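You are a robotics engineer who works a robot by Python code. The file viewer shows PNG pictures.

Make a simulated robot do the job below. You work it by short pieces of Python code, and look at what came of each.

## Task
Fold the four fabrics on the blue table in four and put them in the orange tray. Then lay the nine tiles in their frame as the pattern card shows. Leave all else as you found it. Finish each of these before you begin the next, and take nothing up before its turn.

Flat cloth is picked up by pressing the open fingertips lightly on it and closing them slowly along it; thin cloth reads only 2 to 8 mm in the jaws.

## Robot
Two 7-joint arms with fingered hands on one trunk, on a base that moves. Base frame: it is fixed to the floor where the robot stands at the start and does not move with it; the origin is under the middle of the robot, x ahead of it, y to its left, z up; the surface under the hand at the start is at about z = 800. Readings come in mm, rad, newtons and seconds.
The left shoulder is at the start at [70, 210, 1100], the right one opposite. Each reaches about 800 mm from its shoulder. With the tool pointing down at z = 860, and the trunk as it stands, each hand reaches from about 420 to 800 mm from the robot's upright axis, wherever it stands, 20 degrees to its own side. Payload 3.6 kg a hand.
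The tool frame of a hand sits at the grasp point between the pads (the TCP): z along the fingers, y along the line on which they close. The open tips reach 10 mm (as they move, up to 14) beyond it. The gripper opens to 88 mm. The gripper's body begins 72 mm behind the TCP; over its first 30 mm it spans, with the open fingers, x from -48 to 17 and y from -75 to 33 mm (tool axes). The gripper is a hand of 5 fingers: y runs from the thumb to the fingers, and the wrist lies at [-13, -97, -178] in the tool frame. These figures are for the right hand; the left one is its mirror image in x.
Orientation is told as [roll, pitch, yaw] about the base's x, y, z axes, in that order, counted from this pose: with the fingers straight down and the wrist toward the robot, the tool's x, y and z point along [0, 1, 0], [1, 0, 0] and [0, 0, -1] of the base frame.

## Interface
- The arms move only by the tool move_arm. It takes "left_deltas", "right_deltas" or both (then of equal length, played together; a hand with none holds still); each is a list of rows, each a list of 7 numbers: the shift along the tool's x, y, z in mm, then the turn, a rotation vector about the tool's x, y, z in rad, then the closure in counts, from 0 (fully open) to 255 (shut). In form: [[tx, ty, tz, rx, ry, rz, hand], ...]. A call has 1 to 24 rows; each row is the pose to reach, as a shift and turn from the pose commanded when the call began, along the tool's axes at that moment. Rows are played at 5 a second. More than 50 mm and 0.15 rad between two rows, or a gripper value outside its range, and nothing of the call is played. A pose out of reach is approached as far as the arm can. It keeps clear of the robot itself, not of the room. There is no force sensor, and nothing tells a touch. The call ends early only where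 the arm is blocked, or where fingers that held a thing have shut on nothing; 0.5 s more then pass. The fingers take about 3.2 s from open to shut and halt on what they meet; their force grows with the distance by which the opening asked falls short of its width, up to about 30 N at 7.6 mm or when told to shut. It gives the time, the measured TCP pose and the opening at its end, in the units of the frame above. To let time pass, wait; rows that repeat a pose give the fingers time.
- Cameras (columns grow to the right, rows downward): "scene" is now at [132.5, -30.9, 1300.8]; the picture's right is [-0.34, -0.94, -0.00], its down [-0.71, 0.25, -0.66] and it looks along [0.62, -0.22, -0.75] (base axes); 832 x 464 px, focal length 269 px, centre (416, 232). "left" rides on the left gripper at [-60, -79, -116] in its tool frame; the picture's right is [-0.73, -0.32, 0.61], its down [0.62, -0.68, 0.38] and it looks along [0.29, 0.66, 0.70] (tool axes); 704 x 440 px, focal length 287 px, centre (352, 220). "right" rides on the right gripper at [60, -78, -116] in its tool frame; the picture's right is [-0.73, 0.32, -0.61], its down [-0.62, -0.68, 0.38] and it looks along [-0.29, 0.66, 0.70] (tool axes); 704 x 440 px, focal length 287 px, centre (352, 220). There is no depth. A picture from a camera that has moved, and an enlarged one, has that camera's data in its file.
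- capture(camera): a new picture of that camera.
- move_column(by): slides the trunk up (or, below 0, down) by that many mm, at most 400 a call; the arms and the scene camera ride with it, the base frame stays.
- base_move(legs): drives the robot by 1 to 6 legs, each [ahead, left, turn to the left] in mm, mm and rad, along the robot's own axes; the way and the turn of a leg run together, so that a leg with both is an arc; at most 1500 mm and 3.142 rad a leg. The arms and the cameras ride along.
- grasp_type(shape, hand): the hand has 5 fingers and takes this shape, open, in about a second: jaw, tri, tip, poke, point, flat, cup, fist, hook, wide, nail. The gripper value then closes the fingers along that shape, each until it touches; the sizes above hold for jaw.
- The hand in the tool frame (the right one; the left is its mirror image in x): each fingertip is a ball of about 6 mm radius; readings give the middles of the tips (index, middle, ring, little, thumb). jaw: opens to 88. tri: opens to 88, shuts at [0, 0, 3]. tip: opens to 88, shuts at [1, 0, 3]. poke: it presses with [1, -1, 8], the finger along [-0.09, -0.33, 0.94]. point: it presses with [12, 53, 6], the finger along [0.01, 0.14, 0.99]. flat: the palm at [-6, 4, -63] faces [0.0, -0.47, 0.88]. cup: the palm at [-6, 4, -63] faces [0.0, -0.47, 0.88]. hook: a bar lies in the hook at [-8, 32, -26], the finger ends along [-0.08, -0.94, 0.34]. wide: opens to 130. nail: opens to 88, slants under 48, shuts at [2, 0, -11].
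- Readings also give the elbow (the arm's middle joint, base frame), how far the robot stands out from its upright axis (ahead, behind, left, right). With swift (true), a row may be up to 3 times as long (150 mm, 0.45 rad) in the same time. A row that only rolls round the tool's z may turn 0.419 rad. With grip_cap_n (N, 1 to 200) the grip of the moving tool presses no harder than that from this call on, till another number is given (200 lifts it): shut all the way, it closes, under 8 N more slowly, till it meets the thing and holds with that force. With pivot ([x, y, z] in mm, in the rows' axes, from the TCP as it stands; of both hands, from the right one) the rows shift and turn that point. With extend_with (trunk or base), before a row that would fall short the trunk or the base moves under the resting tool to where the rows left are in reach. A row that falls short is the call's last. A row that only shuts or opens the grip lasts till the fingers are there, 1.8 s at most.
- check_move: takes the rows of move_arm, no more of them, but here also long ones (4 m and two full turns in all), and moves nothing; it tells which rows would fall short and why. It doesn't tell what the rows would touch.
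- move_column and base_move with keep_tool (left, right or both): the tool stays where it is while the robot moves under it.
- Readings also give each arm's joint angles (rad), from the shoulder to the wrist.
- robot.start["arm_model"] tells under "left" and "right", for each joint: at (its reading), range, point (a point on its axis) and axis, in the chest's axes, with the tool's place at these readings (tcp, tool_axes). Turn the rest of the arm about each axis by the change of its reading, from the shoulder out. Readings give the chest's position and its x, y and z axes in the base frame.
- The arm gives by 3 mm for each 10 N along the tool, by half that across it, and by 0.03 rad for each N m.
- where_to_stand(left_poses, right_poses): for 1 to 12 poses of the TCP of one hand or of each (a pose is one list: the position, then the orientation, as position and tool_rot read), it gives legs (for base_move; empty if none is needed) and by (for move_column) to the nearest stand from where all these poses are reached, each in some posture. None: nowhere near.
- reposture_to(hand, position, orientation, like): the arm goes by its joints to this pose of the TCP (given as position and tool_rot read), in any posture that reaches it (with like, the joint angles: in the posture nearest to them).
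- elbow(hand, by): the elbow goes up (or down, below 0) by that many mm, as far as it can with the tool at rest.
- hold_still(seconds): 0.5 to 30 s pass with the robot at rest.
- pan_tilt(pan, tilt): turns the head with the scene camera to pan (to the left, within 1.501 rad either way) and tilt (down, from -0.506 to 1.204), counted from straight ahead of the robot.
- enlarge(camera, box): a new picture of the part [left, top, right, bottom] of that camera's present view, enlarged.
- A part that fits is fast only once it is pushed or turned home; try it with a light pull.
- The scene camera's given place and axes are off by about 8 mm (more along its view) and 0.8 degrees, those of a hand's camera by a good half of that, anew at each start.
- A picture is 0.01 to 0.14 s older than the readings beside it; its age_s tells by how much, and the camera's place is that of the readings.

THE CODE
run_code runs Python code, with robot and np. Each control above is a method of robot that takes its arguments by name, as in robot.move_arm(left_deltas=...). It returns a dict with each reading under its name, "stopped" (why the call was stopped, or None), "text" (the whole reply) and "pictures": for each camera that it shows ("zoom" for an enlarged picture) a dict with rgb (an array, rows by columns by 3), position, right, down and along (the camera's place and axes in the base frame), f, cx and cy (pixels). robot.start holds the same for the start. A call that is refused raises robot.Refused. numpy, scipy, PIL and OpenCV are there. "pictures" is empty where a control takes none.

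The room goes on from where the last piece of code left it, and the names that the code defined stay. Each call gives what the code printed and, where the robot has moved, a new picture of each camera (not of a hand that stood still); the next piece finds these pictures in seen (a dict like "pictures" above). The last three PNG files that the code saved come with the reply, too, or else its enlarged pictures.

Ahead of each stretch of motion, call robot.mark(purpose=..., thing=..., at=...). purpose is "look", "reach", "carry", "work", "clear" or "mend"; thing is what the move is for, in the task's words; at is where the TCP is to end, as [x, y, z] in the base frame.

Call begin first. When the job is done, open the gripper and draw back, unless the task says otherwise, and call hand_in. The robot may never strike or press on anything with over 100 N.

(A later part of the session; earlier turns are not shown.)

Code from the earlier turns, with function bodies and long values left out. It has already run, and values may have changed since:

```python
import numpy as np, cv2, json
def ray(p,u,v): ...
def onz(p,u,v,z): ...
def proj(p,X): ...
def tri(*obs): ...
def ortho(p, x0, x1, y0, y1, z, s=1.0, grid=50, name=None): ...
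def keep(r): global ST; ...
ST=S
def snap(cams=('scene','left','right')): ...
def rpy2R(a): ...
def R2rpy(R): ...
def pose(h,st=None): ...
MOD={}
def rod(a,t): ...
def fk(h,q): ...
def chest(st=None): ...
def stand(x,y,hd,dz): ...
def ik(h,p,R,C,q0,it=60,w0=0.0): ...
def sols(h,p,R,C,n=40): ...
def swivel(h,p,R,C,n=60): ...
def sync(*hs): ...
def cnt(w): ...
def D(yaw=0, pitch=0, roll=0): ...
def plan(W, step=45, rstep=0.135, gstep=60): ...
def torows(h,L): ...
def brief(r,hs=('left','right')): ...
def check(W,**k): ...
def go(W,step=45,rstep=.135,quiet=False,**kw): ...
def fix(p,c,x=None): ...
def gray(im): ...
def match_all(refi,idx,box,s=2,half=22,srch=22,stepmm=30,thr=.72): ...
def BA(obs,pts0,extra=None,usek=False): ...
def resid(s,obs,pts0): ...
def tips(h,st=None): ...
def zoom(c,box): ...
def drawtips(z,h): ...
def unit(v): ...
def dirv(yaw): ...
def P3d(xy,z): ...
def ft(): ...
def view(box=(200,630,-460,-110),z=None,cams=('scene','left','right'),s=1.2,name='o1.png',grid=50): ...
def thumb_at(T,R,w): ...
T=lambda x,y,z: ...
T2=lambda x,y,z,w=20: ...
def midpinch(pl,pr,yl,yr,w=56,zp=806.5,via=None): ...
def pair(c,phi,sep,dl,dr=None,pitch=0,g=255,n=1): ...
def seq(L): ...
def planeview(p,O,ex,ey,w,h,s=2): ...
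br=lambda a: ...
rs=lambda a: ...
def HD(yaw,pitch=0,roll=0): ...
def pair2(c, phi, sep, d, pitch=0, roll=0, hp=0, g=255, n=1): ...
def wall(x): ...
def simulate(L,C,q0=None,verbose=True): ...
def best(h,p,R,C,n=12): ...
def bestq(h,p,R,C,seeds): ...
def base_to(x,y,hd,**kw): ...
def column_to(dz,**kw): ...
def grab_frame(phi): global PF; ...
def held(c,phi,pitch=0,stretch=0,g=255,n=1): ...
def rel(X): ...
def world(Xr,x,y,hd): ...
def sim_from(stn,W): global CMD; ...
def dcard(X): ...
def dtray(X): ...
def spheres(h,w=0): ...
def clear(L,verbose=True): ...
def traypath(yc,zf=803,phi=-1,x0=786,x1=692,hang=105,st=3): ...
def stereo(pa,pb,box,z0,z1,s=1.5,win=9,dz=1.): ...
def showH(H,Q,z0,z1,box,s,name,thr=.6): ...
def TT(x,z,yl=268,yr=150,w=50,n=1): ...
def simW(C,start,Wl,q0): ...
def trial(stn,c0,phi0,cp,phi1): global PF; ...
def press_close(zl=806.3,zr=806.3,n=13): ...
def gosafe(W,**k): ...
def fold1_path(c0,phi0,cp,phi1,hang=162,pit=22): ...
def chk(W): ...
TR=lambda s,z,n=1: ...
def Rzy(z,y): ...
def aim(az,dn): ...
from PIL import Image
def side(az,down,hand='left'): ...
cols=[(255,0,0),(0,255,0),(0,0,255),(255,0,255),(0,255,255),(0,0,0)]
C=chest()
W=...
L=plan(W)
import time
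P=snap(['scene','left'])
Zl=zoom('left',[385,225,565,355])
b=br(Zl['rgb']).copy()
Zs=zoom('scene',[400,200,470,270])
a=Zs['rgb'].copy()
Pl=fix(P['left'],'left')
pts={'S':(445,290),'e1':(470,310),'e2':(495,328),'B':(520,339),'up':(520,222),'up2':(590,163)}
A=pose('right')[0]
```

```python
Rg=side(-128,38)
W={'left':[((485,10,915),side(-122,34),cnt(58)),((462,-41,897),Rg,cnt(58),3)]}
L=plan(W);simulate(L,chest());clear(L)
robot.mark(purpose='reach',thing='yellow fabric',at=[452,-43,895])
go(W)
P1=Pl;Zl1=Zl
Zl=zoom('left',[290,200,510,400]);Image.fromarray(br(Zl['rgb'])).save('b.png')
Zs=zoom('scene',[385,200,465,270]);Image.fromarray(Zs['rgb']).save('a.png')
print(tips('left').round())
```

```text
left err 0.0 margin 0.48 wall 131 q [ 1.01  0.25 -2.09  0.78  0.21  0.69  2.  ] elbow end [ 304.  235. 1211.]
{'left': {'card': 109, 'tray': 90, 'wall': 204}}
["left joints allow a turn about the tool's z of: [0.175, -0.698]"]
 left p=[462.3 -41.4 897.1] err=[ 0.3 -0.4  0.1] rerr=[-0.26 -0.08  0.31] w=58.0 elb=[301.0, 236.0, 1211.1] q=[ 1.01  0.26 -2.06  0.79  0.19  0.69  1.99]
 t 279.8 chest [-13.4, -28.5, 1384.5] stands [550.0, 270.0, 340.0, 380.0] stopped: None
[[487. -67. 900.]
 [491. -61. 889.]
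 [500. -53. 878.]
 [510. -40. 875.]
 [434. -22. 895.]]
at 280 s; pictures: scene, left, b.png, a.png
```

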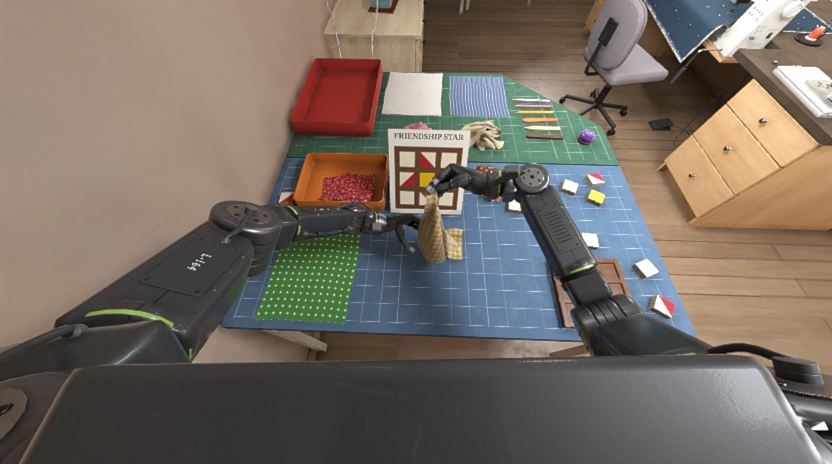

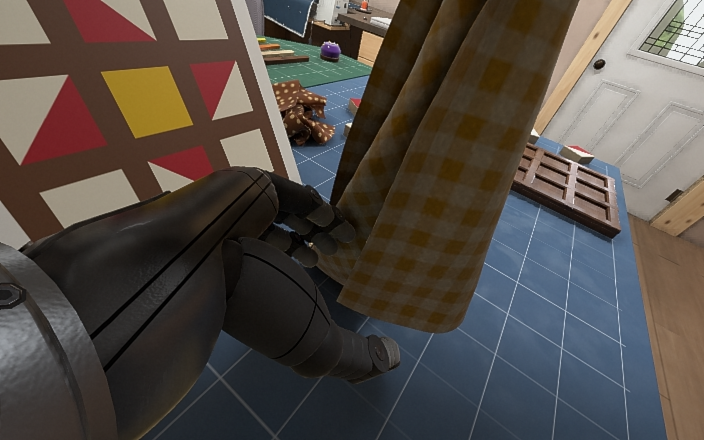

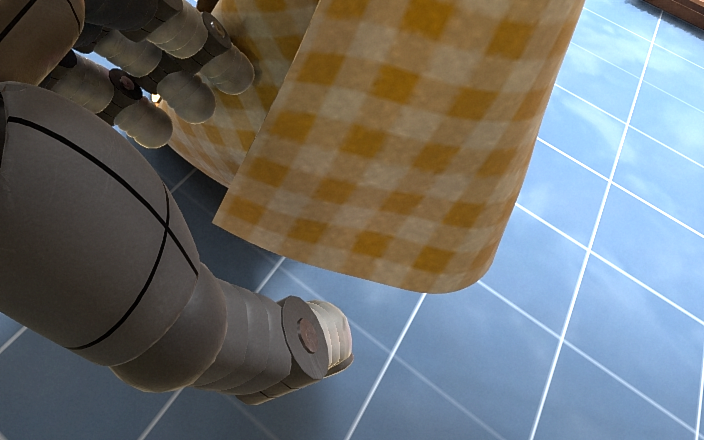

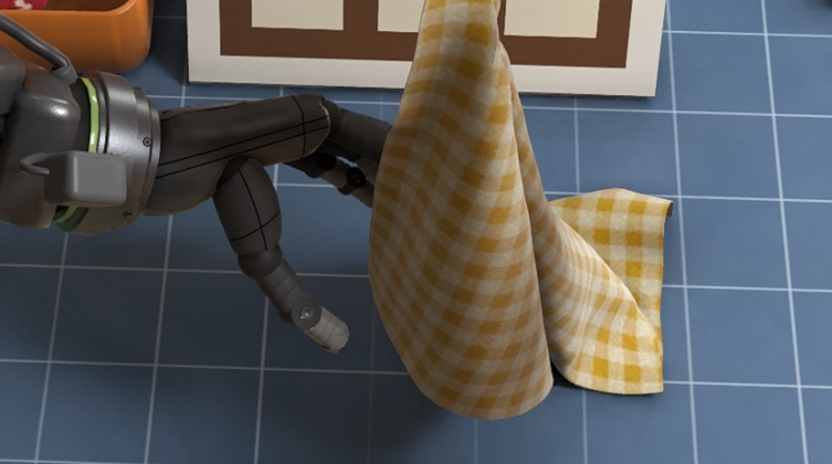

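```python
S,e=tri((Zl1,247,216),(Zl,213,222));print(S,e)
B,e=tri((Zl1,505,389),(Zl,450,292));print(B,e)
# points on the edges
for nm,(u,v) in {'edge':(255,140),'edge2':(300,45),'low':(290,258)}.items():
    o,d=ray(Zl,u,v)
    print(nm,[( (o+d*t).round().tolist(),proj(Zl1,[o+d*t])[0].round().tolist()) for t in(150,160,170,180,190)])
```

```text
[467.77 -35.47 884.26] [1.6, 1.6]
[409.82 -52.65 890.26] [1.4, 1.4]
edge [([466.0, -46.0, 906.0], [331.0, 158.0]), ([468.0, -52.0, 899.0], [316.0, 163.0]), ([470.0, -58.0, 891.0], [303.0, 168.0]), ([472.0, -65.0, 884.0], [291.0, 173.0]), ([474.0, -71.0, 876.0], [280.0, 177.0])]
edge2 [([469.0, -63.0, 924.0], [399.0, 81.0]), ([471.0, -70.0, 918.0], [387.0, 85.0]), ([473.0, -78.0, 911.0], [375.0, 89.0]), ([475.0, -85.0, 905.0], [365.0, 92.0]), ([478.0, -93.0, 899.0], [355.0, 95.0])]
low [([445.0, -33.0, 893.0], [344.0, 280.0]), ([446.0, -39.0, 885.0], [329.0, 289.0]), ([447.0, -44.0, 877.0], [316.0, 297.0]), ([447.0, -50.0, 868.0], [303.0, 304.0]), ([448.0, -55.0, 860.0], [292.0, 312.0])]
at 280 s; pictures: none, as the robot has not moved
```

```python
go({'left':[((452,-42,898.5),None,cnt(50),2),(None,None,255,1),(None,None,255,1)]})
robot.mark(purpose='work',thing='yellow fabric',at=[450,10,940])
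go({'left':[((450,10,940),side(-112,34),None,4)]})
Zl=zoom('left',[290,200,510,400]);Image.fromarray(br(Zl['rgb'])).save('b.png')
Zs=zoom('scene',[375,190,475,270]);Image.fromarray(Zs['rgb']).save('a.png')
```

```text
["left joints allow a turn about the tool's z of: [0.349, -0.698]"]
 left p=[452.8 -42.  899.1] err=[0.8 0.  0.6] rerr=[-0.26 -0.08  0.31] w=0.0 elb=[300.0, 247.0, 1214.0] q=[ 1.01  0.29 -2.06  0.88  0.19  0.64  1.98]
 t 283.3 chest [-13.5, -28.4, 1384.5] stands [550.0, 270.0, 350.0, 380.0] stopped: None
["left joints allow a turn about the tool's z of: [0.873, -0.873]"]
 left p=[450.1  10.8 940.3] err=[0.1 0.8 0.3] rerr=[-0.13  0.08  0.19] w=0.0 elb=[265.0, 343.0, 1230.0] q=[ 0.98  0.64 -1.87  1.33  0.3   0.35  1.87]
 t 284.7 chest [-14.0, -27.6, 1384.5] stands [550.0, 270.0, 440.0, 380.0] stopped: None
at 285 s; pictures: scene, left, b.png, a.png
```

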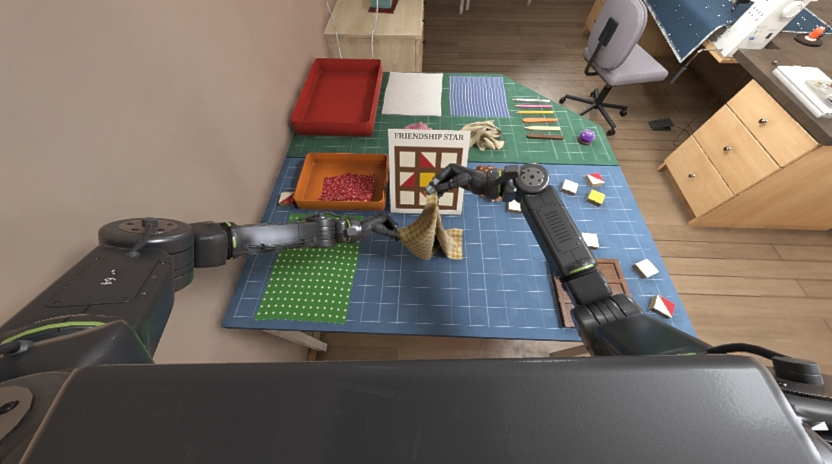

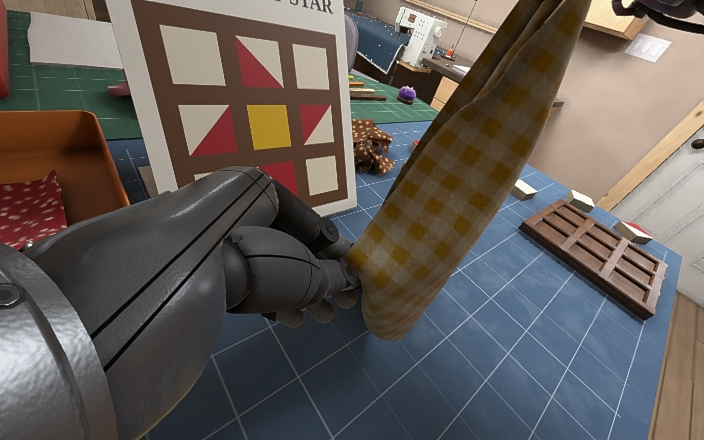

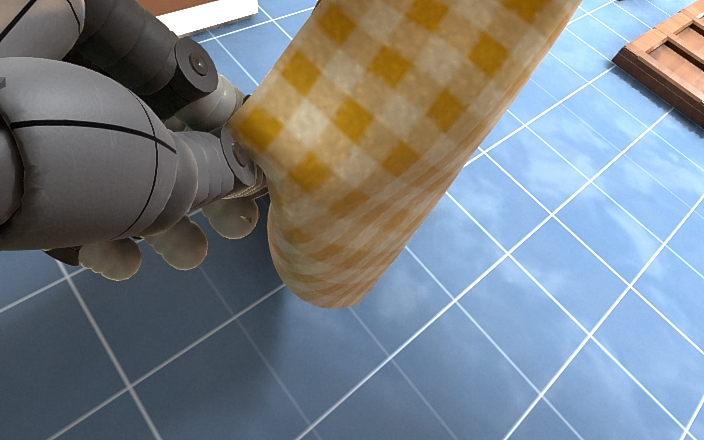

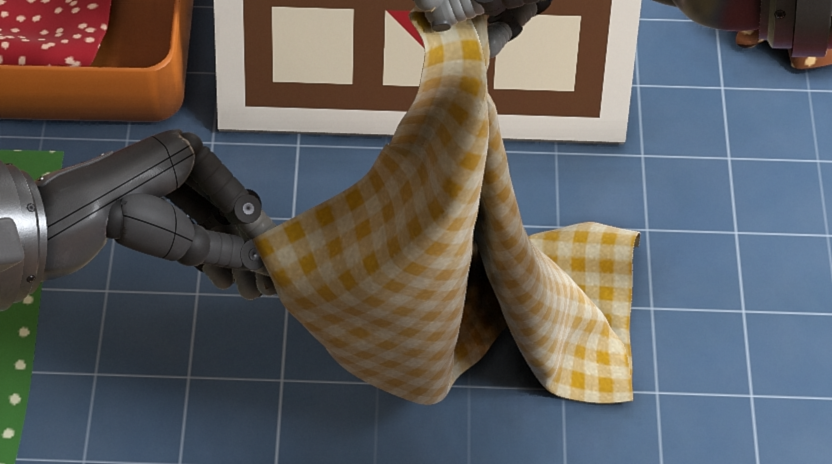

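```python
PHI=30;f=dirv(PHI);s_=dirv(PHI+90)
def two(c,z,sep=216,pit=20,phi=None,dl=12,dr=10,rl=15,rr=30,g=255,n=1):
    phi=PHI if phi is None else phi
    s=dirv(phi+90)*sep/2;c=P3d(c,z);Rp=rod(dirv(phi+90),-np.radians(pit))
    return {'left':(c+s,Rp@D(phi-dl,0,-rl),g,n),'right':(c-s,Rp@D(phi+dr,0,rr),g,n)}
cp=P3d((430,-55),0);far=cp+f*88
mid={'left':((445,60,1060),side(-70,55),None,4),'right':((500,-100,1150),side(100,30,'right'),None,4)}
W=seq([mid,two(far+f*20,1185,sep=210,pit=25,n=5)])
L=plan(W);o=simulate(L,chest());clear(L)
print([round(np.linalg.norm(a[0]-b[0])) for a,b in zip(L['left'],L['right'])])
print(W['left'][-1][0],W['right'][-1][0]);print(o['left']['elb'].round())
```

```text
left err 0.0 margin 0.03 wall 24 q [ 2.18  0.31 -2.54  2.35  0.52 -1.38  2.68] elbow end [ 312.  264. 1533.]
right err 0.0 margin 0.33 wall 678 q [ 0.73  0.46 -0.49  1.51  1.42 -1.04 -0.27] elbow end [ 260. -360. 1192.]
{'left': {'card': 182, 'tray': 163, 'wall': 245}, 'right': {'card': 195, 'tray': 303, 'wall': 540}, 'hands': 136}
[183, 180, 179, 179, 182, 186, 192, 191, 191, 193, 196, 199, 204, 210]
[ 471.03   89.93 1185.  ] [ 576.03  -91.93 1185.  ]
[[ 253.  366. 1235.]
 [ 234.  385. 1234.]
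 [ 215.  396. 1229.]
 [ 203.  403. 1225.]
 [ 198.  405. 1225.]
 [ 198.  405. 1224.]
 [ 203.  401. 1223.]
 [ 211.  399. 1228.]
 [ 220.  396. 1233.]
 [ 254.  396. 1282.]
 [ 302.  367. 1391.]
 [ 318.  324. 1462.]
 [ 317.  294. 1500.]
 [ 312.  264. 1533.]]
at 285 s; pictures: none, as the robot has not moved
```

```python
for pit in(25,45,60):
  for dl,rl in((12,15),(25,30),(35,20)):
    mid={'left':((440,50,1060),side(-55,42),None,4),'right':((505,-95,1150),side(98,25,'right'),None,4)}
    T=two(far+f*20,1178,sep=210,pit=pit,dl=dl,rl=rl,n=5)
    W=seq([mid,T]);L=plan(W);o=simulate(L,chest(),verbose=False)
    b=best('left',T['left'][0],T['left'][1],chest(),n=20)
    print(pit,dl,rl,[(h,round(o[h]['err']),round(o[h]['margin'],2),round(o[h]['wall']),o[h]['elb'][-1].round().tolist()) for h in o],b)
```

```text
25 12 15 [('left', 0, np.float64(0.03), 42, [101.0, 110.0, 1089.0]), ('right', 0, np.float64(0.33), 678, [258.0, -359.0, 1189.0])] (np.float64(0.08), array([  92.,   83., 1096.]), array([ 0.04, -0.31, -0.26,  2.35, -0.52, -1.33,  0.23]))
25 25 30 [('left', 0, np.float64(0.14), 23, [190.0, 406.0, 1219.0]), ('right', 0, np.float64(0.33), 678, [258.0, -359.0, 1189.0])] (np.float64(0.14), array([ 169.,  374., 1170.]), array([ 0.4 ,  0.72, -0.62,  2.37,  0.2 , -1.26,  1.09]))
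25 35 20 [('left', 0, np.float64(0.08), 31, [215.0, 397.0, 1230.0]), ('right', 0, np.float64(0.33), 678, [258.0, -359.0, 1189.0])] (np.float64(0.16), array([ 243.,  419., 1320.]), array([ 1.24,  0.96, -1.5 ,  2.35,  0.33, -1.23,  1.45]))
45 12 15 [('left', 0, np.float64(0.03), 42, [137.0, 286.0, 1105.0]), ('right', 0, np.float64(0.33), 687, [223.0, -347.0, 1152.0])] (np.float64(0.19), array([  98.,  239., 1084.]), array([ 0.07,  0.23, -0.61,  2.32,  2.37,  1.22, -2.32]))
45 25 30 [('left', 0, np.float64(0.12), 29, [173.0, 400.0, 1199.0]), ('right', 0, np.float64(0.33), 687, [223.0, -347.0, 1152.0])] (np.float64(0.12), array([  51.,  151., 1078.]), array([-0.1 , -0.09, -0.16,  2.39, -0.01, -0.96, -0.01]))
45 35 20 [('left', 0, np.float64(0.08), 39, [200.0, 390.0, 1207.0]), ('right', 0, np.float64(0.33), 687, [223.0, -346.0, 1152.0])] (np.float64(0.12), array([  90.,  222., 1080.]), array([ 0.03,  0.16, -0.35,  2.4 , -0.19, -1.14,  0.15]))
60 12 15 [('left', 0, np.float64(0.03), 42, [152.0, 323.0, 1127.0]), ('right', 0, np.float64(0.33), 687, [205.0, -315.0, 1128.0])] (np.float64(0.28), array([  47.,  215., 1078.]), array([-0.1 ,  0.15, -0.56,  2.23, -1.14, -0.86,  0.94]))
60 25 30 [('left', 0, np.float64(0.17), 34, [160.0, 396.0, 1187.0]), ('right', 0, np.float64(0.33), 687, [205.0, -315.0, 1128.0])] (np.float64(0.17), array([  87.,  330., 1115.]), array([ 0.03,  0.55, -0.58,  2.35,  2.54,  0.84, -2.25]))
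60 35 20 [('left', 0, np.float64(0.1), 42, [186.0, 386.0, 1192.0]), ('right', 0, np.float64(0.33), 687, [205.0, -314.0, 1128.0])] (np.float64(0.15), array([  18.,  110., 1087.]), array([-0.22, -0.23, -0.19,  2.36, -0.13, -0.68, -0.46]))
at 285 s; pictures: none, as the robot has not moved
```

```python
def qtrace(L,h,C=None):
    C=C or chest();q=np.array(ST[h+'_joint angles']);out=[]
    for p,R,g in L[h]:
        q,e,pts=ik(h,p,R,C,q,it=25);out.append(np.r_[q.round(2),round(e),pts[3].round()])
    return np.array(out)
np.set_printoptions(linewidth=200,suppress=True)
for pit,dl,rl in((65,20,15),(75,25,15)):
    mid={'left':((470,45,1030),side(-50,35),None,4),'right':((510,-95,1140),side(95,20,'right'),None,4)}
    T=two(far+f*20,1165,sep=210,pit=pit,dl=dl,rl=rl,n=5)
    W=seq([mid,T]);L=plan(W);o=simulate(L,chest());print(qtrace(L,'left'));print(chk(W))
```

```text
left err 0.0 margin 0.28 wall 54 q [ 0.14  0.51 -0.86  2.21 -1.11 -1.13  1.1 ] elbow end [ 112.  314. 1110.]
right err 0.0 margin 0.33 wall 687 q [ 0.4   0.2  -0.12  1.41  1.88 -0.94 -1.35] elbow end [ 199. -294. 1119.]
[[   0.89    0.7    -1.73    1.44    0.35    0.2     1.8     0.    247.    360.   1221.  ]
 [   0.74    0.75   -1.52    1.55    0.38    0.04    1.71    0.    219.    373.   1204.  ]
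 [   0.54    0.76   -1.26    1.65    0.34   -0.12    1.66    0.    185.    376.   1181.  ]
 [   0.35    0.72   -1.02    1.74    0.25   -0.27    1.67    0.    153.    369.   1158.  ]
 [   0.21    0.66   -0.85    1.82    0.12   -0.41    1.71    0.    125.    356.   1138.  ]
 [   0.11    0.59   -0.73    1.89   -0.     -0.53    1.75    0.    103.    339.   1122.  ]
 [   0.03    0.51   -0.64    1.94   -0.13   -0.64    1.8     0.     85.    318.   1108.  ]
 [  -0.02    0.42   -0.59    1.99   -0.25   -0.75    1.83    0.     71.    294.   1097.  ]
 [  -0.06    0.33   -0.55    2.02   -0.37   -0.85    1.87    0.     61.    269.   1088.  ]
 [  -0.05    0.33   -0.58    2.05   -0.46   -0.91    1.81    0.     64.    269.   1088.  ]
 [  -0.03    0.34   -0.61    2.08   -0.54   -0.96    1.75    0.     67.    271.   1089.  ]
 [  -0.02    0.35   -0.64    2.11   -0.62   -1.      1.68    0.     72.    273.   1089.  ]
 [  -0.      0.36   -0.67    2.13   -0.69   -1.04    1.61    0.     76.    275.   1090.  ]
 [   0.02    0.37   -0.7     2.14   -0.77   -1.07    1.54    0.     81.    278.   1092.  ]
 [   0.04    0.39   -0.73    2.16   -0.83   -1.1     1.47    0.     86.    282.   1094.  ]
 [   0.06    0.41   -0.76    2.17   -0.9    -1.12    1.4     0.     91.    287.   1096.  ]
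 [   0.08    0.43   -0.79    2.18   -0.96   -1.13    1.32    0.     96.    292.   1098.  ]
 [   0.1     0.45   -0.81    2.19   -1.01   -1.13    1.25    0.    102.    298.   1102.  ]
 [   0.12    0.48   -0.84    2.2    -1.06   -1.13    1.18    0.    107.    306.   1106.  ]
 [   0.14    0.51   -0.86    2.21   -1.11   -1.13    1.1     0.    112.    314.   1110.  ]]
every row is in reach
left err 0.0 margin 0.35 wall 54 q [ 0.12  0.53 -0.87  2.15 -1.3  -1.03  1.12] elbow end [ 105.  321. 1112.]
right err 0.0 margin 0.33 wall 687 q [ 0.4   0.11 -0.02  1.31  1.99 -1.06 -1.61] elbow end [ 200. -269. 1115.]
[[   0.89    0.7    -1.73    1.44    0.35    0.2     1.8     0.    247.    360.   1221.  ]
 [   0.74    0.75   -1.52    1.55    0.38    0.04    1.71    0.    219.    373.   1204.  ]
 [   0.54    0.76   -1.26    1.65    0.34   -0.12    1.66    0.    185.    376.   1181.  ]
 [   0.35    0.72   -1.02    1.74    0.25   -0.27    1.67    0.    153.    369.   1158.  ]
 [   0.21    0.66   -0.85    1.82    0.12   -0.41    1.71    0.    125.    356.   1138.  ]
 [   0.11    0.59   -0.73    1.89   -0.     -0.53    1.75    0.    103.    339.   1122.  ]
 [   0.03    0.51   -0.64    1.94   -0.13   -0.64    1.8     0.     85.    318.   1108.  ]
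 [  -0.02    0.42   -0.59    1.99   -0.25   -0.75    1.83    0.     71.    294.   1097.  ]
 [  -0.06    0.33   -0.55    2.02   -0.37   -0.85    1.87    0.     61.    269.   1088.  ]
 [  -0.05    0.33   -0.58    2.05   -0.46   -0.9     1.82    0.     62.    268.   1088.  ]
 [  -0.04    0.33   -0.6     2.07   -0.55   -0.94    1.77    0.     65.    269.   1088.  ]
 [  -0.03    0.34   -0.63    2.09   -0.64   -0.97    1.71    0.     67.    270.   1088.  ]
 [  -0.02    0.35   -0.66    2.1    -0.72   -1.      1.65    0.     70.    271.   1089.  ]
 [  -0.01    0.36   -0.69    2.11   -0.8    -1.02    1.6     0.     74.    274.   1090.  ]
 [   0.01    0.37   -0.72    2.12   -0.88   -1.04    1.54    0.     77.    277.   1091.  ]
 [   0.02    0.38   -0.74    2.13   -0.95   -1.05    1.48    0.     81.    281.   1093.  ]
 [   0.04    0.4    -0.77    2.13   -1.02   -1.06    1.42    0.     85.    285.   1095.  ]
 [   0.05    0.42   -0.79    2.14   -1.08   -1.06    1.36    0.     89.    291.   1097.  ]
 [   0.07    0.45   -0.82    2.14   -1.14   -1.06    1.3     0.     93.    297.   1100.  ]
 [   0.08    0.47   -0.84    2.14   -1.2    -1.06    1.24    0.     97.    304.   1103.  ]
 [   0.1     0.5    -0.86    2.15   -1.25   -1.05    1.18    0.    101.    312.   1108.  ]
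 [   0.12    0.53   -0.87    2.15   -1.3    -1.03    1.12    0.    105.    321.   1112.  ]]
every row is in reach
at 285 s; pictures: scene
```

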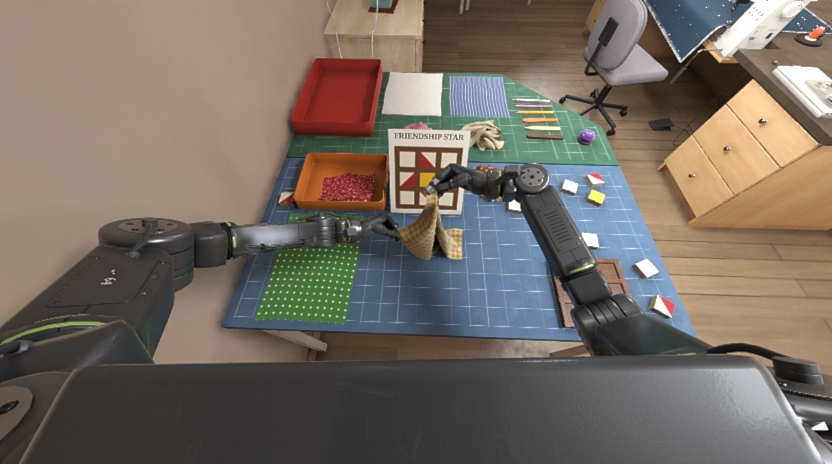

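```python
mid={'left':((465,40,1040),side(-52,36),None,4),'right':((515,-95,1140),side(95,20,'right'),None,4)}
T=two(far+f*20,1168,sep=208,pit=58,dl=20,rl=15,n=5)
W=seq([mid,T]);L=plan(W);o=simulate(L,chest());clear(L)
print([round(np.linalg.norm(a[0]-b[0])) for a,b in zip(L['left'],L['right'])])
robot.mark(purpose='work',thing='yellow fabric',at=list(map(float,T['left'][0])))
go(W)
time.sleep(1.0)
Zs=zoom('scene',[330,130,510,270]);Image.fromarray(Zs['rgb']).save('a.png')
```

```text
left err 0.0 margin 0.14 wall 53 q [ 0.26  0.55 -0.93  2.26 -0.91 -1.27  1.08] elbow end [ 140.  326. 1124.]
right err 0.0 margin 0.33 wall 687 q [ 0.43  0.27 -0.2   1.48  1.78 -0.88 -1.14] elbow end [ 204. -313. 1127.]
{'left': {'card': 178, 'tray': 158, 'wall': 246}, 'right': {'card': 190, 'tray': 300, 'wall': 539}, 'hands': 136}
[183, 179, 176, 174, 173, 173, 174, 175, 175, 176, 177, 179, 182, 186, 191, 196, 202, 208]
["left joints allow a turn about the tool's z of: [4.363, -1.047]", "right joints allow a turn about the tool's z of: [1.745, -2.094]"]
 left p=[ 471.6   87.8 1168.2] err=[ 0.07 -1.27  0.2 ] rerr=[-0.    0.12 -0.19] w=0.0 elb=[115.0, 305.0, 1108.0] q=[ 0.15  0.48 -0.82  2.27 -0.94 -1.18  1.  ]
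 right p=[ 574.3  -87.9 1167.5] err=[-1.23  3.17 -0.5 ] rerr=[-0.16  0.23  0.02] w=0.0 elb=[201.0, -312.0, 1124.0] q=[ 0.42  0.26 -0.19  1.49  1.77 -0.88 -1.13]
 t 289.1 chest [-14.2, -28.0, 1383.6] stands [630.0, 270.0, 410.0, 350.0] stopped: None
at 290 s; pictures: scene, right, left, a.png
```

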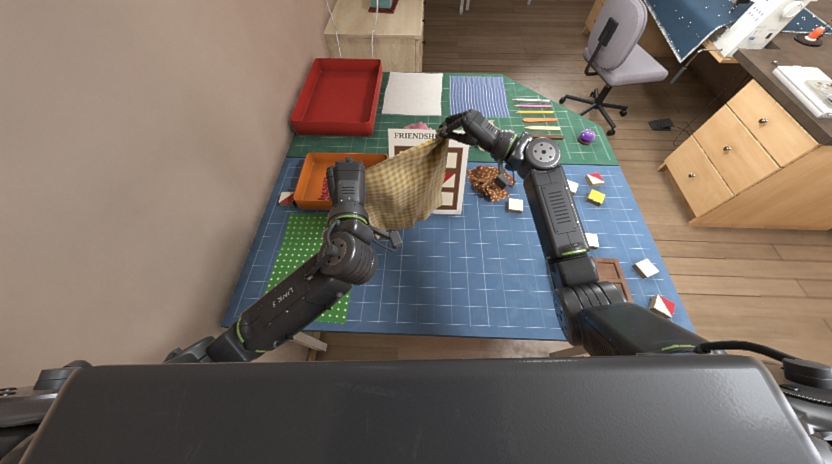

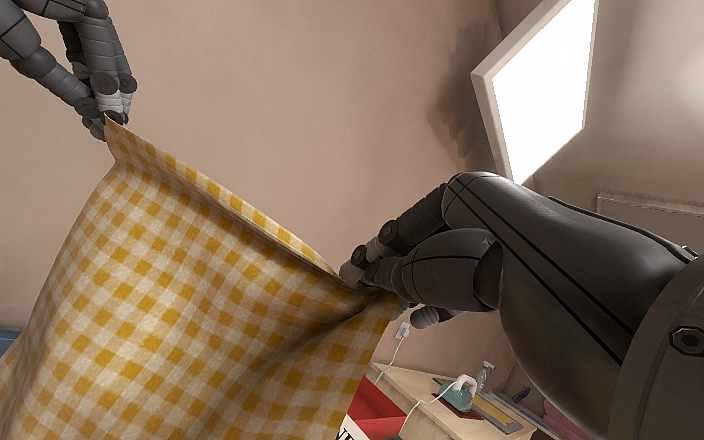

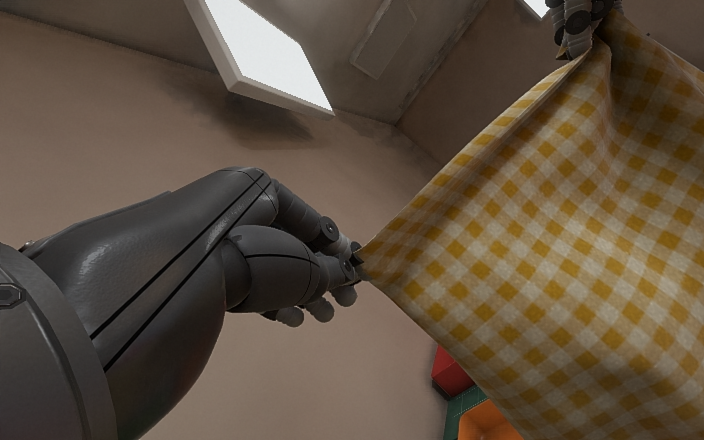

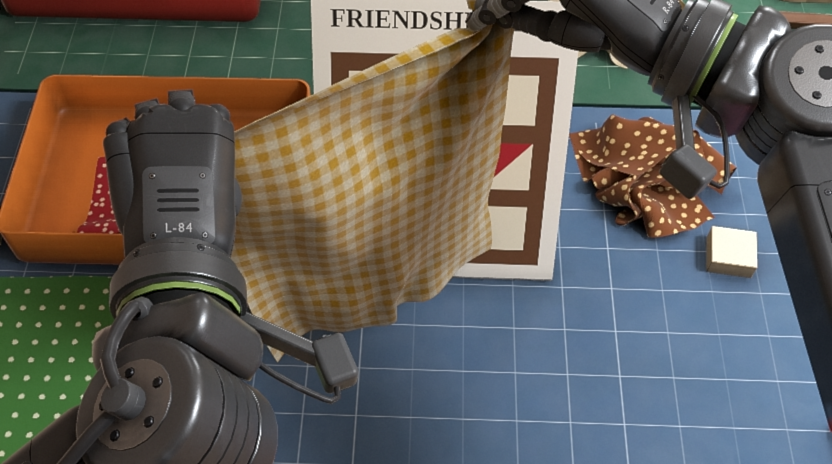

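```python
Z1=zoom('left',[520,0,704,115]);Z2=zoom('right',[290,225,450,345]);Zs=zoom('scene',[355,180,455,240])
Image.fromarray(br(Z1['rgb'])).save('a.png');Image.fromarray(br(Z2['rgb'])).save('b.png');Image.fromarray(Zs['rgb']).save('c.png')
```

```text
at 290 s; pictures: a.png, b.png, c.png
```

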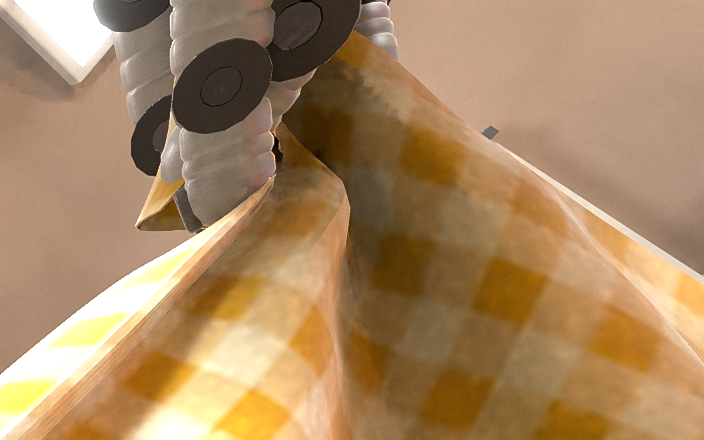

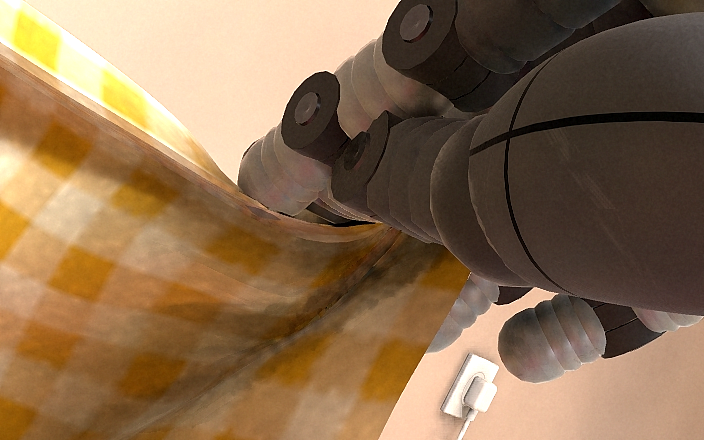

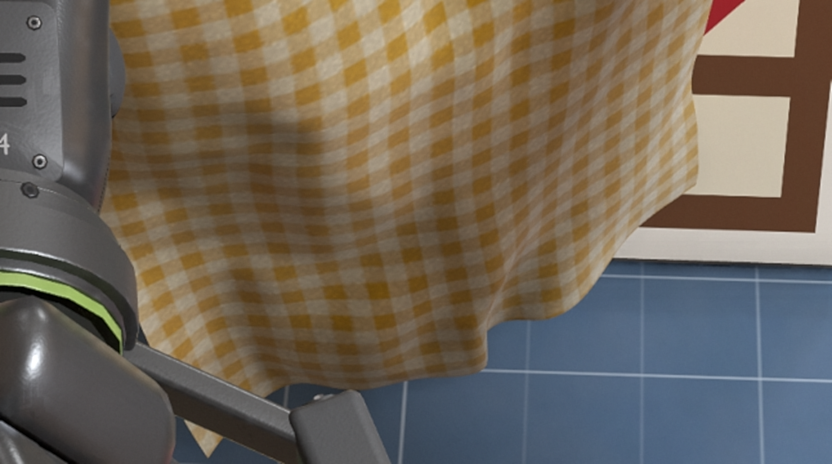

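```python
print(onz(Zs,697,185,835),onz(Zs,210,457,828))
def at(s,z,pit,n=1,sep=202,lat=0,**k):
    k.setdefault('dl',20);k.setdefault('rl',15);k.setdefault('rr',38)
    return two(cp+f*s+s_*lat,z,sep=sep,pit=pit,n=n,**k)
lay=[at(95,1142,56,2),at(45,1112,52,3),at(-20,1060,46,3),at(-85,1000,38,3),at(-110,968,33,2)]
ret=[at(-62,940,26,3),at(0,888,14,3),at(45,850,5,3),at(72,824,0,2)]
W=seq(lay+ret);L=plan(W);o=simulate(L,chest());clear(L);print(chk(W));print(qtrace(L,'left')[::2]);print(qtrace(L,'right')[::3])
```

```text
[ 630.83 -117.51  835.  ] [503.73  87.33 828.  ]
left err 0.0 margin 0.14 wall 127 q [ 0.19  0.4  -0.86  1.44 -0.12 -0.75  1.29] elbow end [ 127.  282. 1100.]
right err 64.8 margin 0.08 wall 659 q [ 0.79  0.04 -0.54  0.12  1.62 -1.03 -1.13] elbow end [ 289. -232. 1185.]
{'left': {'card': 161, 'tray': 155, 'wall': 326}, 'right': {'card': 22, 'tray': 182, 'wall': 562}, 'hands': 174}
right hand would fall short: row 22, 23, 24 (row 22: the arm is stretched; short by 15.0 mm and 0.035 rad; the last pose is in reach with the trunk mo
[[   0.14    0.47   -0.83    2.25   -0.95   -1.17    1.03    0.    111.    305.   1105.  ]
 [   0.08    0.45   -0.87    2.24   -1.01   -1.19    1.06    0.     95.    297.   1099.  ]
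 [   0.01    0.42   -0.93    2.24   -1.08   -1.22    1.09    0.     75.    287.   1094.  ]
 [  -0.07    0.38   -1.      2.2    -1.17   -1.24    1.16    0.     47.    275.   1089.  ]
 [  -0.15    0.35   -1.07    2.14   -1.24   -1.26    1.25    0.     22.    264.   1087.  ]
 [  -0.22    0.31   -1.12    2.05   -1.28   -1.27    1.36    0.      1.    252.   1087.  ]
 [  -0.25    0.29   -1.13    1.97   -1.26   -1.26    1.43    0.     -9.    245.   1088.  ]
 [  -0.2     0.32   -1.05    1.96   -1.09   -1.2     1.43    0.      8.    256.   1087.  ]
 [  -0.14    0.35   -0.97    1.92   -0.87   -1.11    1.42    0.     30.    267.   1087.  ]
 [  -0.04    0.38   -0.89    1.8    -0.6    -1.      1.4     0.     60.    277.   1090.  ]
 [   0.05    0.4    -0.86    1.68   -0.4    -0.91    1.37    0.     85.    282.   1093.  ]
 [   0.14    0.4    -0.85    1.53   -0.21   -0.81    1.32    0.    113.    284.   1098.  ]]
[[   0.44    0.27   -0.19    1.42    1.83   -0.96   -1.15    0.    206.   -313.   1127.  ]
 [   0.34    0.32   -0.17    1.45    1.87   -1.03   -1.13    0.    180.   -330.   1119.  ]
 [   0.16    0.41   -0.13    1.55    1.89   -1.05   -1.12    0.    129.   -354.   1109.  ]
 [  -0.02    0.47   -0.09    1.59    1.9    -1.07   -1.15    0.     79.   -375.   1110.  ]
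 [  -0.11    0.51   -0.09    1.55    1.88   -1.09   -1.16    0.     53.   -386.   1114.  ]
 [   0.08    0.47   -0.23    1.36    1.77   -1.06   -1.06    0.    106.   -369.   1111.  ]
 [   0.4     0.32   -0.39    0.91    1.63   -1.06   -1.01    0.    193.   -323.   1123.  ]
 [   0.79    0.09   -0.44    0.12    1.63   -1.07   -1.24   19.    290.   -250.   1186.  ]]
at 290 s; pictures: scene
```

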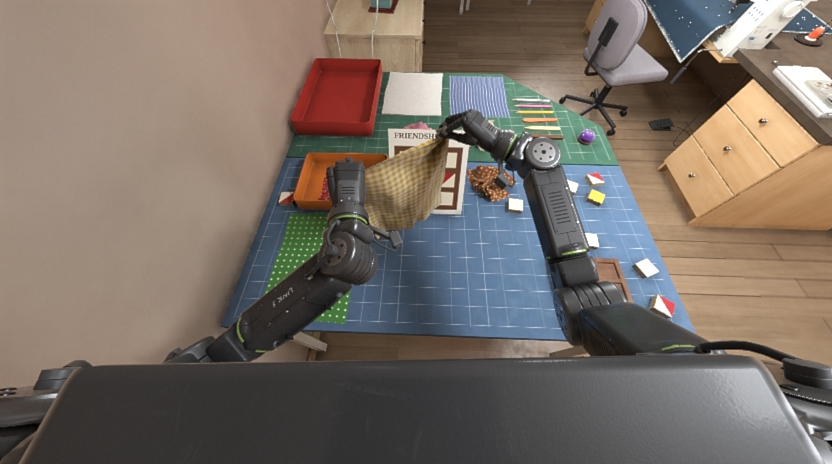

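```python
lay=[at(76,1152,57,2),at(28,1116,53,3),at(-33,1060,47,3),at(-92,1002,39,3),at(-118,970,34,2)]
W=seq(lay);L=plan(W);o=simulate(L,chest());clear(L);print(chk(W))
robot.mark(purpose='work',thing='yellow fabric',at=list(map(float,lay[-1]['left'][0])))
go(W)
time.sleep(.6)
V=view((250,650,-270,170),cams=('scene',),s=1.6)
```

```text
left err 0.0 margin 0.12 wall 130 q [-0.25  0.28 -1.16  1.96 -1.29 -1.28  1.44] elbow end [ -11.  243. 1088.]
right err 0.0 margin 0.32 wall 706 q [-0.14  0.51 -0.06  1.56  1.9  -1.1  -1.19] elbow end [  45. -386. 1115.]
{'left': {'card': 310, 'tray': 335, 'wall': 366}, 'right': {'card': 194, 'tray': 339, 'wall': 567}, 'hands': 174}
every row is in reach
["left joints allow a turn about the tool's z of: [4.363, -0.698]", "right joints allow a turn about the tool's z of: [4.189, -1.745]"]
 left p=[277.1 -28.7 970.6] err=[-0.21 -2.17  0.6 ] rerr=[-0.5   0.52  0.01] w=0.0 elb=[-40.0, 226.0, 1093.0] q=[-0.36  0.23 -1.05  1.96 -1.37 -1.18  1.42]
 right p=[ 377.3 -201.4  970.1] err=[-1.01  0.07  0.1 ] rerr=[-0.53  0.01 -0.2 ] w=0.0 elb=[43.0, -387.0, 1114.0] q=[-0.14  0.51 -0.07  1.57  1.9  -1.09 -1.19]
 t 293.4 chest [-16.9, -29.8, 1383.5] stands [450.0, 270.0, 320.0, 430.0] stopped: None
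at 294 s; pictures: scene, right, left, o1.png
```

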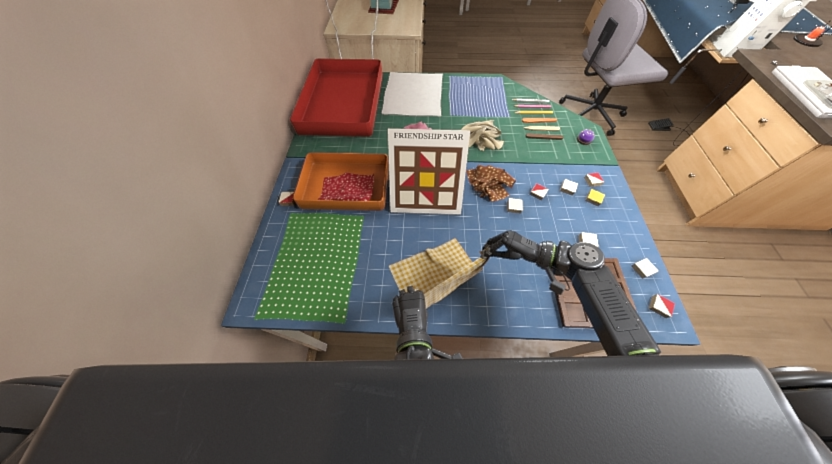

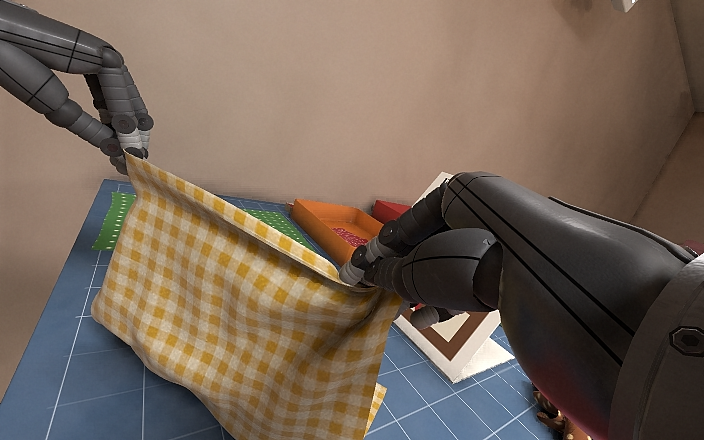

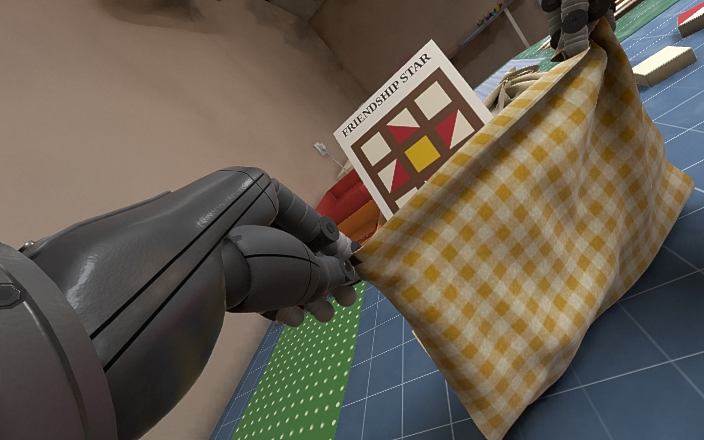

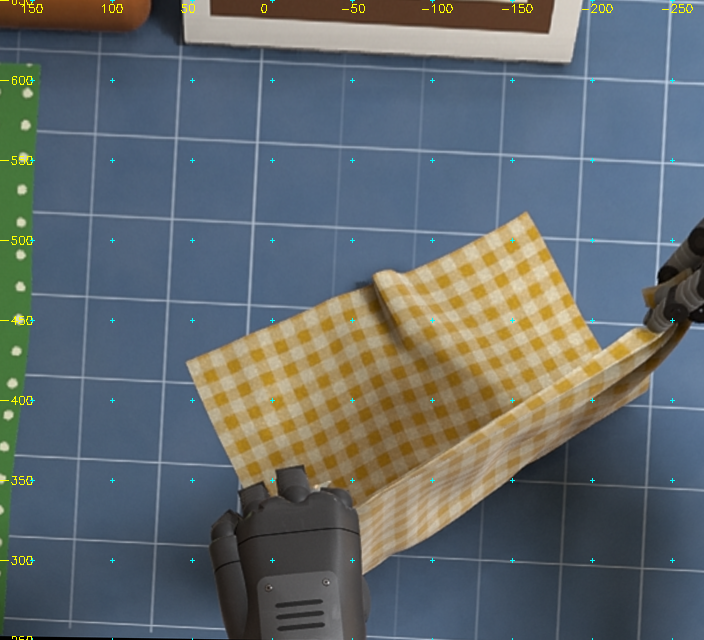

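```python
PHI=24.5;f=dirv(PHI);s_=dirv(PHI+90);cp=P3d((470.5,-53),0)
ret=[at(-165,950,32,2,sep=198,lat=0,phi=27),at(-122,915,25,3,sep=198,lat=3,phi=26),at(-72,873,14,3,sep=198,lat=4,rr=34),at(-45,848,8,2,sep=198,lat=4,rr=32)]
fin=[at(-20,824,3,2,sep=198,lat=4,rr=30)]
L=plan(seq(ret+fin));o=simulate(L,chest());clear(L);print(chk(seq(ret+fin)))
robot.mark(purpose='work',thing='yellow fabric',at=list(map(float,fin[-1]['left'][0])))
go(seq(ret))
time.sleep(.4)
V=view((230,570,-280,110),s=1.3)
```

```text
left err 0.0 margin 0.27 wall 167 q [ 0.09  0.34 -0.85  1.49 -0.25 -0.74  1.23] elbow end [  98.  265. 1090.]
right err 0.0 margin 0.34 wall 709 q [ 0.5   0.22 -0.44  0.63  1.47 -0.89 -0.97] elbow end [ 219. -294. 1131.]
{'left': {'card': 191, 'tray': 190, 'wall': 356}, 'right': {'card': 73, 'tray': 241, 'wall': 618}, 'hands': 170}
every row is in reach
["left joints allow a turn about the tool's z of: [5.934, -1.047]", "right joints allow a turn about the tool's z of: [1.745, -0.349]"]
 left p=[387.5  21.7 848.9] err=[ 0.66 -0.36  0.9 ] rerr=[-0.49  0.16  0.13] w=0.0 elb=[70.0, 267.0, 1089.0] q=[-0.    0.35 -0.86  1.65 -0.45 -0.82  1.31]
 right p=[ 468. -157.  848.] err=[-0.95  1.11  0.  ] rerr=[-0.32  0.27 -0.07] w=0.0 elb=[167.0, -326.0, 1112.0] q=[ 0.31  0.33 -0.38  0.97  1.49 -0.91 -0.9 ]
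 t 297.6 chest [-14.6, -28.3, 1384.3] stands [540.0, 270.0, 370.0, 370.0] stopped: None
at 298 s; pictures: scene, right, left, o1.png
```

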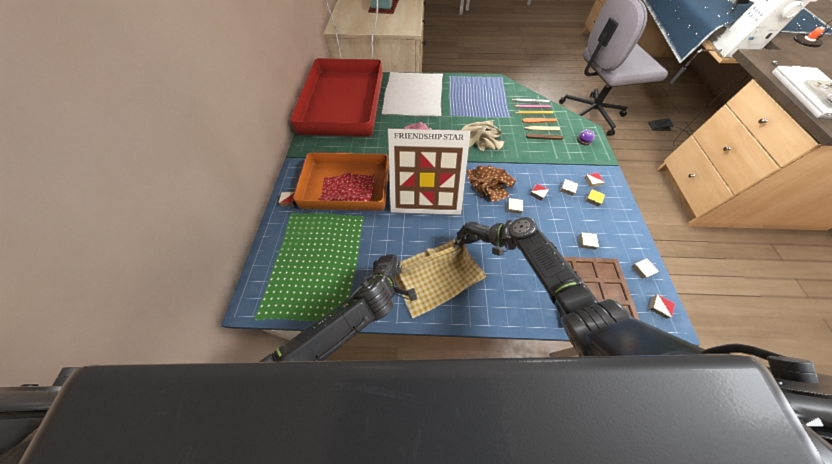

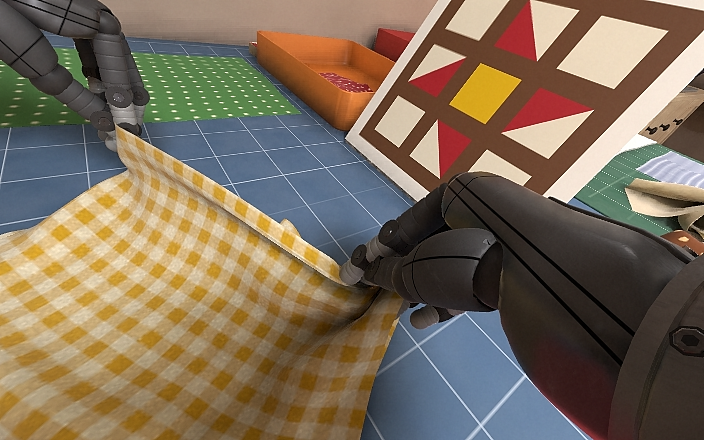

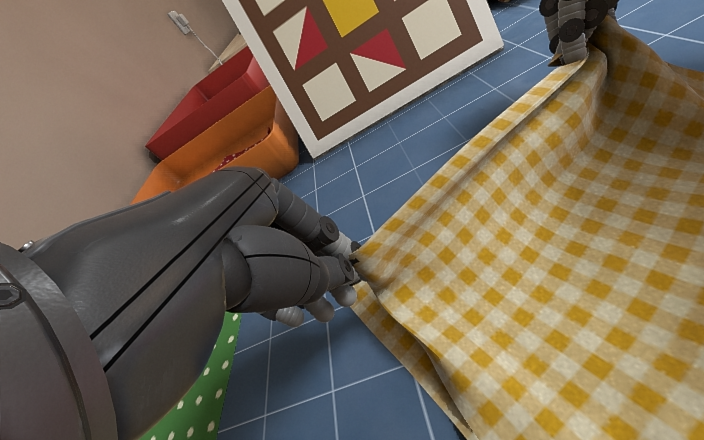

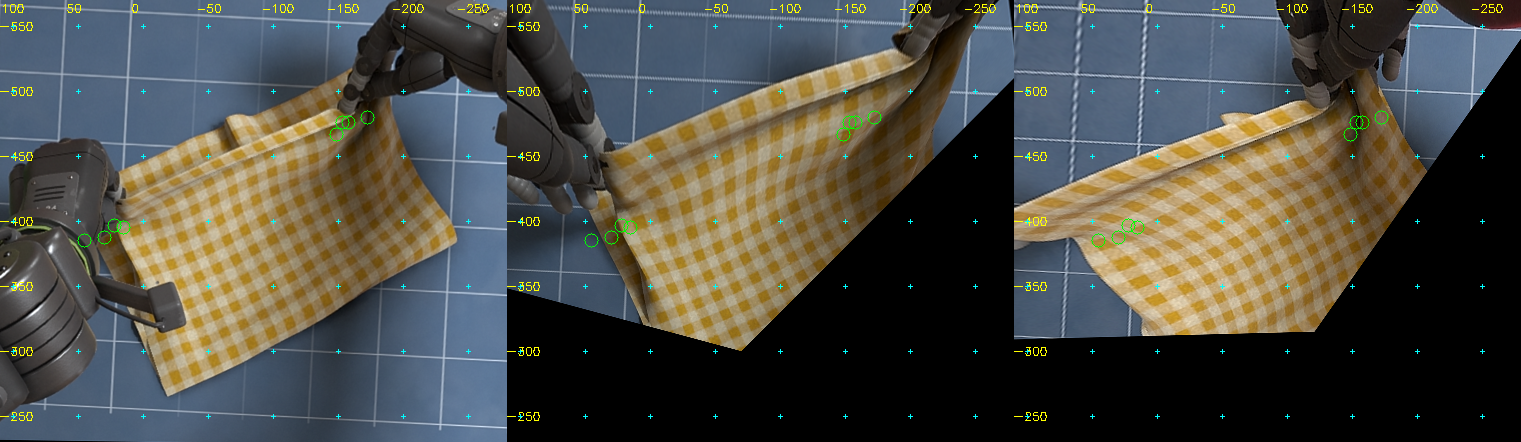

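```python
k=dict(sep=200,lat=9,rr=28)
fin=[at(-16,823,3,3,**k),at(-16,822,3,2,g=cnt(22),**k)]
out=[at(8,823,3,3,g=cnt(30),sep=206,lat=9,rr=28),at(22,870,3,2,g=cnt(45),sep=240,lat=9,rr=22)]
L=plan(seq(fin+out));o=simulate(L,chest());clear(L);print(chk(seq(fin+out)))
go(seq(fin))
robot.mark(purpose='clear',thing='yellow fabric',at=list(map(float,out[-1]['left'][0])))
gosafe(seq(out))
V=view((230,570,-280,110),s=1.3)
```

```text
left err 0.0 margin 0.60 wall 121 q [ 0.17  0.5  -0.85  1.65 -0.06 -0.82  1.18] elbow end [ 119.  310. 1111.]
right err 0.0 margin 0.35 wall 688 q [ 0.53  0.28 -0.53  0.85  1.28 -0.84 -0.7 ] elbow end [ 227. -306. 1139.]
{'left': {'card': 161, 'tray': 155, 'wall': 314}, 'right': {'card': 46, 'tray': 208, 'wall': 596}, 'hands': 166}
every row is in reach
["left joints allow a turn about the tool's z of: [5.934, -1.222]", "right joints allow a turn about the tool's z of: [2.094, -0.175]"]
 left p=[411.3  39.7 822.3] err=[0.56 0.15 0.3 ] rerr=[-0.22 -0.23  0.  ] w=19.6 elb=[99.0, 272.0, 1093.0] q=[ 0.09  0.37 -0.85  1.5  -0.25 -0.72  1.26]
 right p=[ 493.1 -142.1  822.1] err=[-0.58  0.34  0.1 ] rerr=[ 0.02  0.14 -0.09] w=20.5 elb=[211.0, -294.0, 1126.0] q=[ 0.46  0.23 -0.44  0.71  1.41 -0.86 -0.92]
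 t 305.1 chest [-14.7, -28.3, 1384.3] stands [570.0, 270.0, 380.0, 330.0] stopped: None
["left joints allow a turn about the tool's z of: [5.934, -1.047]", "right joints allow a turn about the tool's z of: [1.745, -0.349]"]
 left p=[437.3  73.5 870.1] err=[ 0.28 -0.01  0.1 ] rerr=[-0.1  -0.24  0.03] w=42.5 elb=[116.0, 311.1, 1112.0] q=[ 0.16  0.5  -0.85  1.66 -0.06 -0.81  1.19]
 right p=[ 537.  -143.6  869.9] err=[ 0.45  1.28 -0.1 ] rerr=[0.09 0.12 0.18] w=42.9 elb=[223.0, -307.0, 1137.0] q=[ 0.52  0.27 -0.51  0.88  1.25 -0.85 -0.68]
 t 306.7 chest [-13.8, -27.7, 1383.8] stands [620.0, 270.0, 420.0, 350.0] stopped: None
at 307 s; pictures: scene, right, left, o1.png
```

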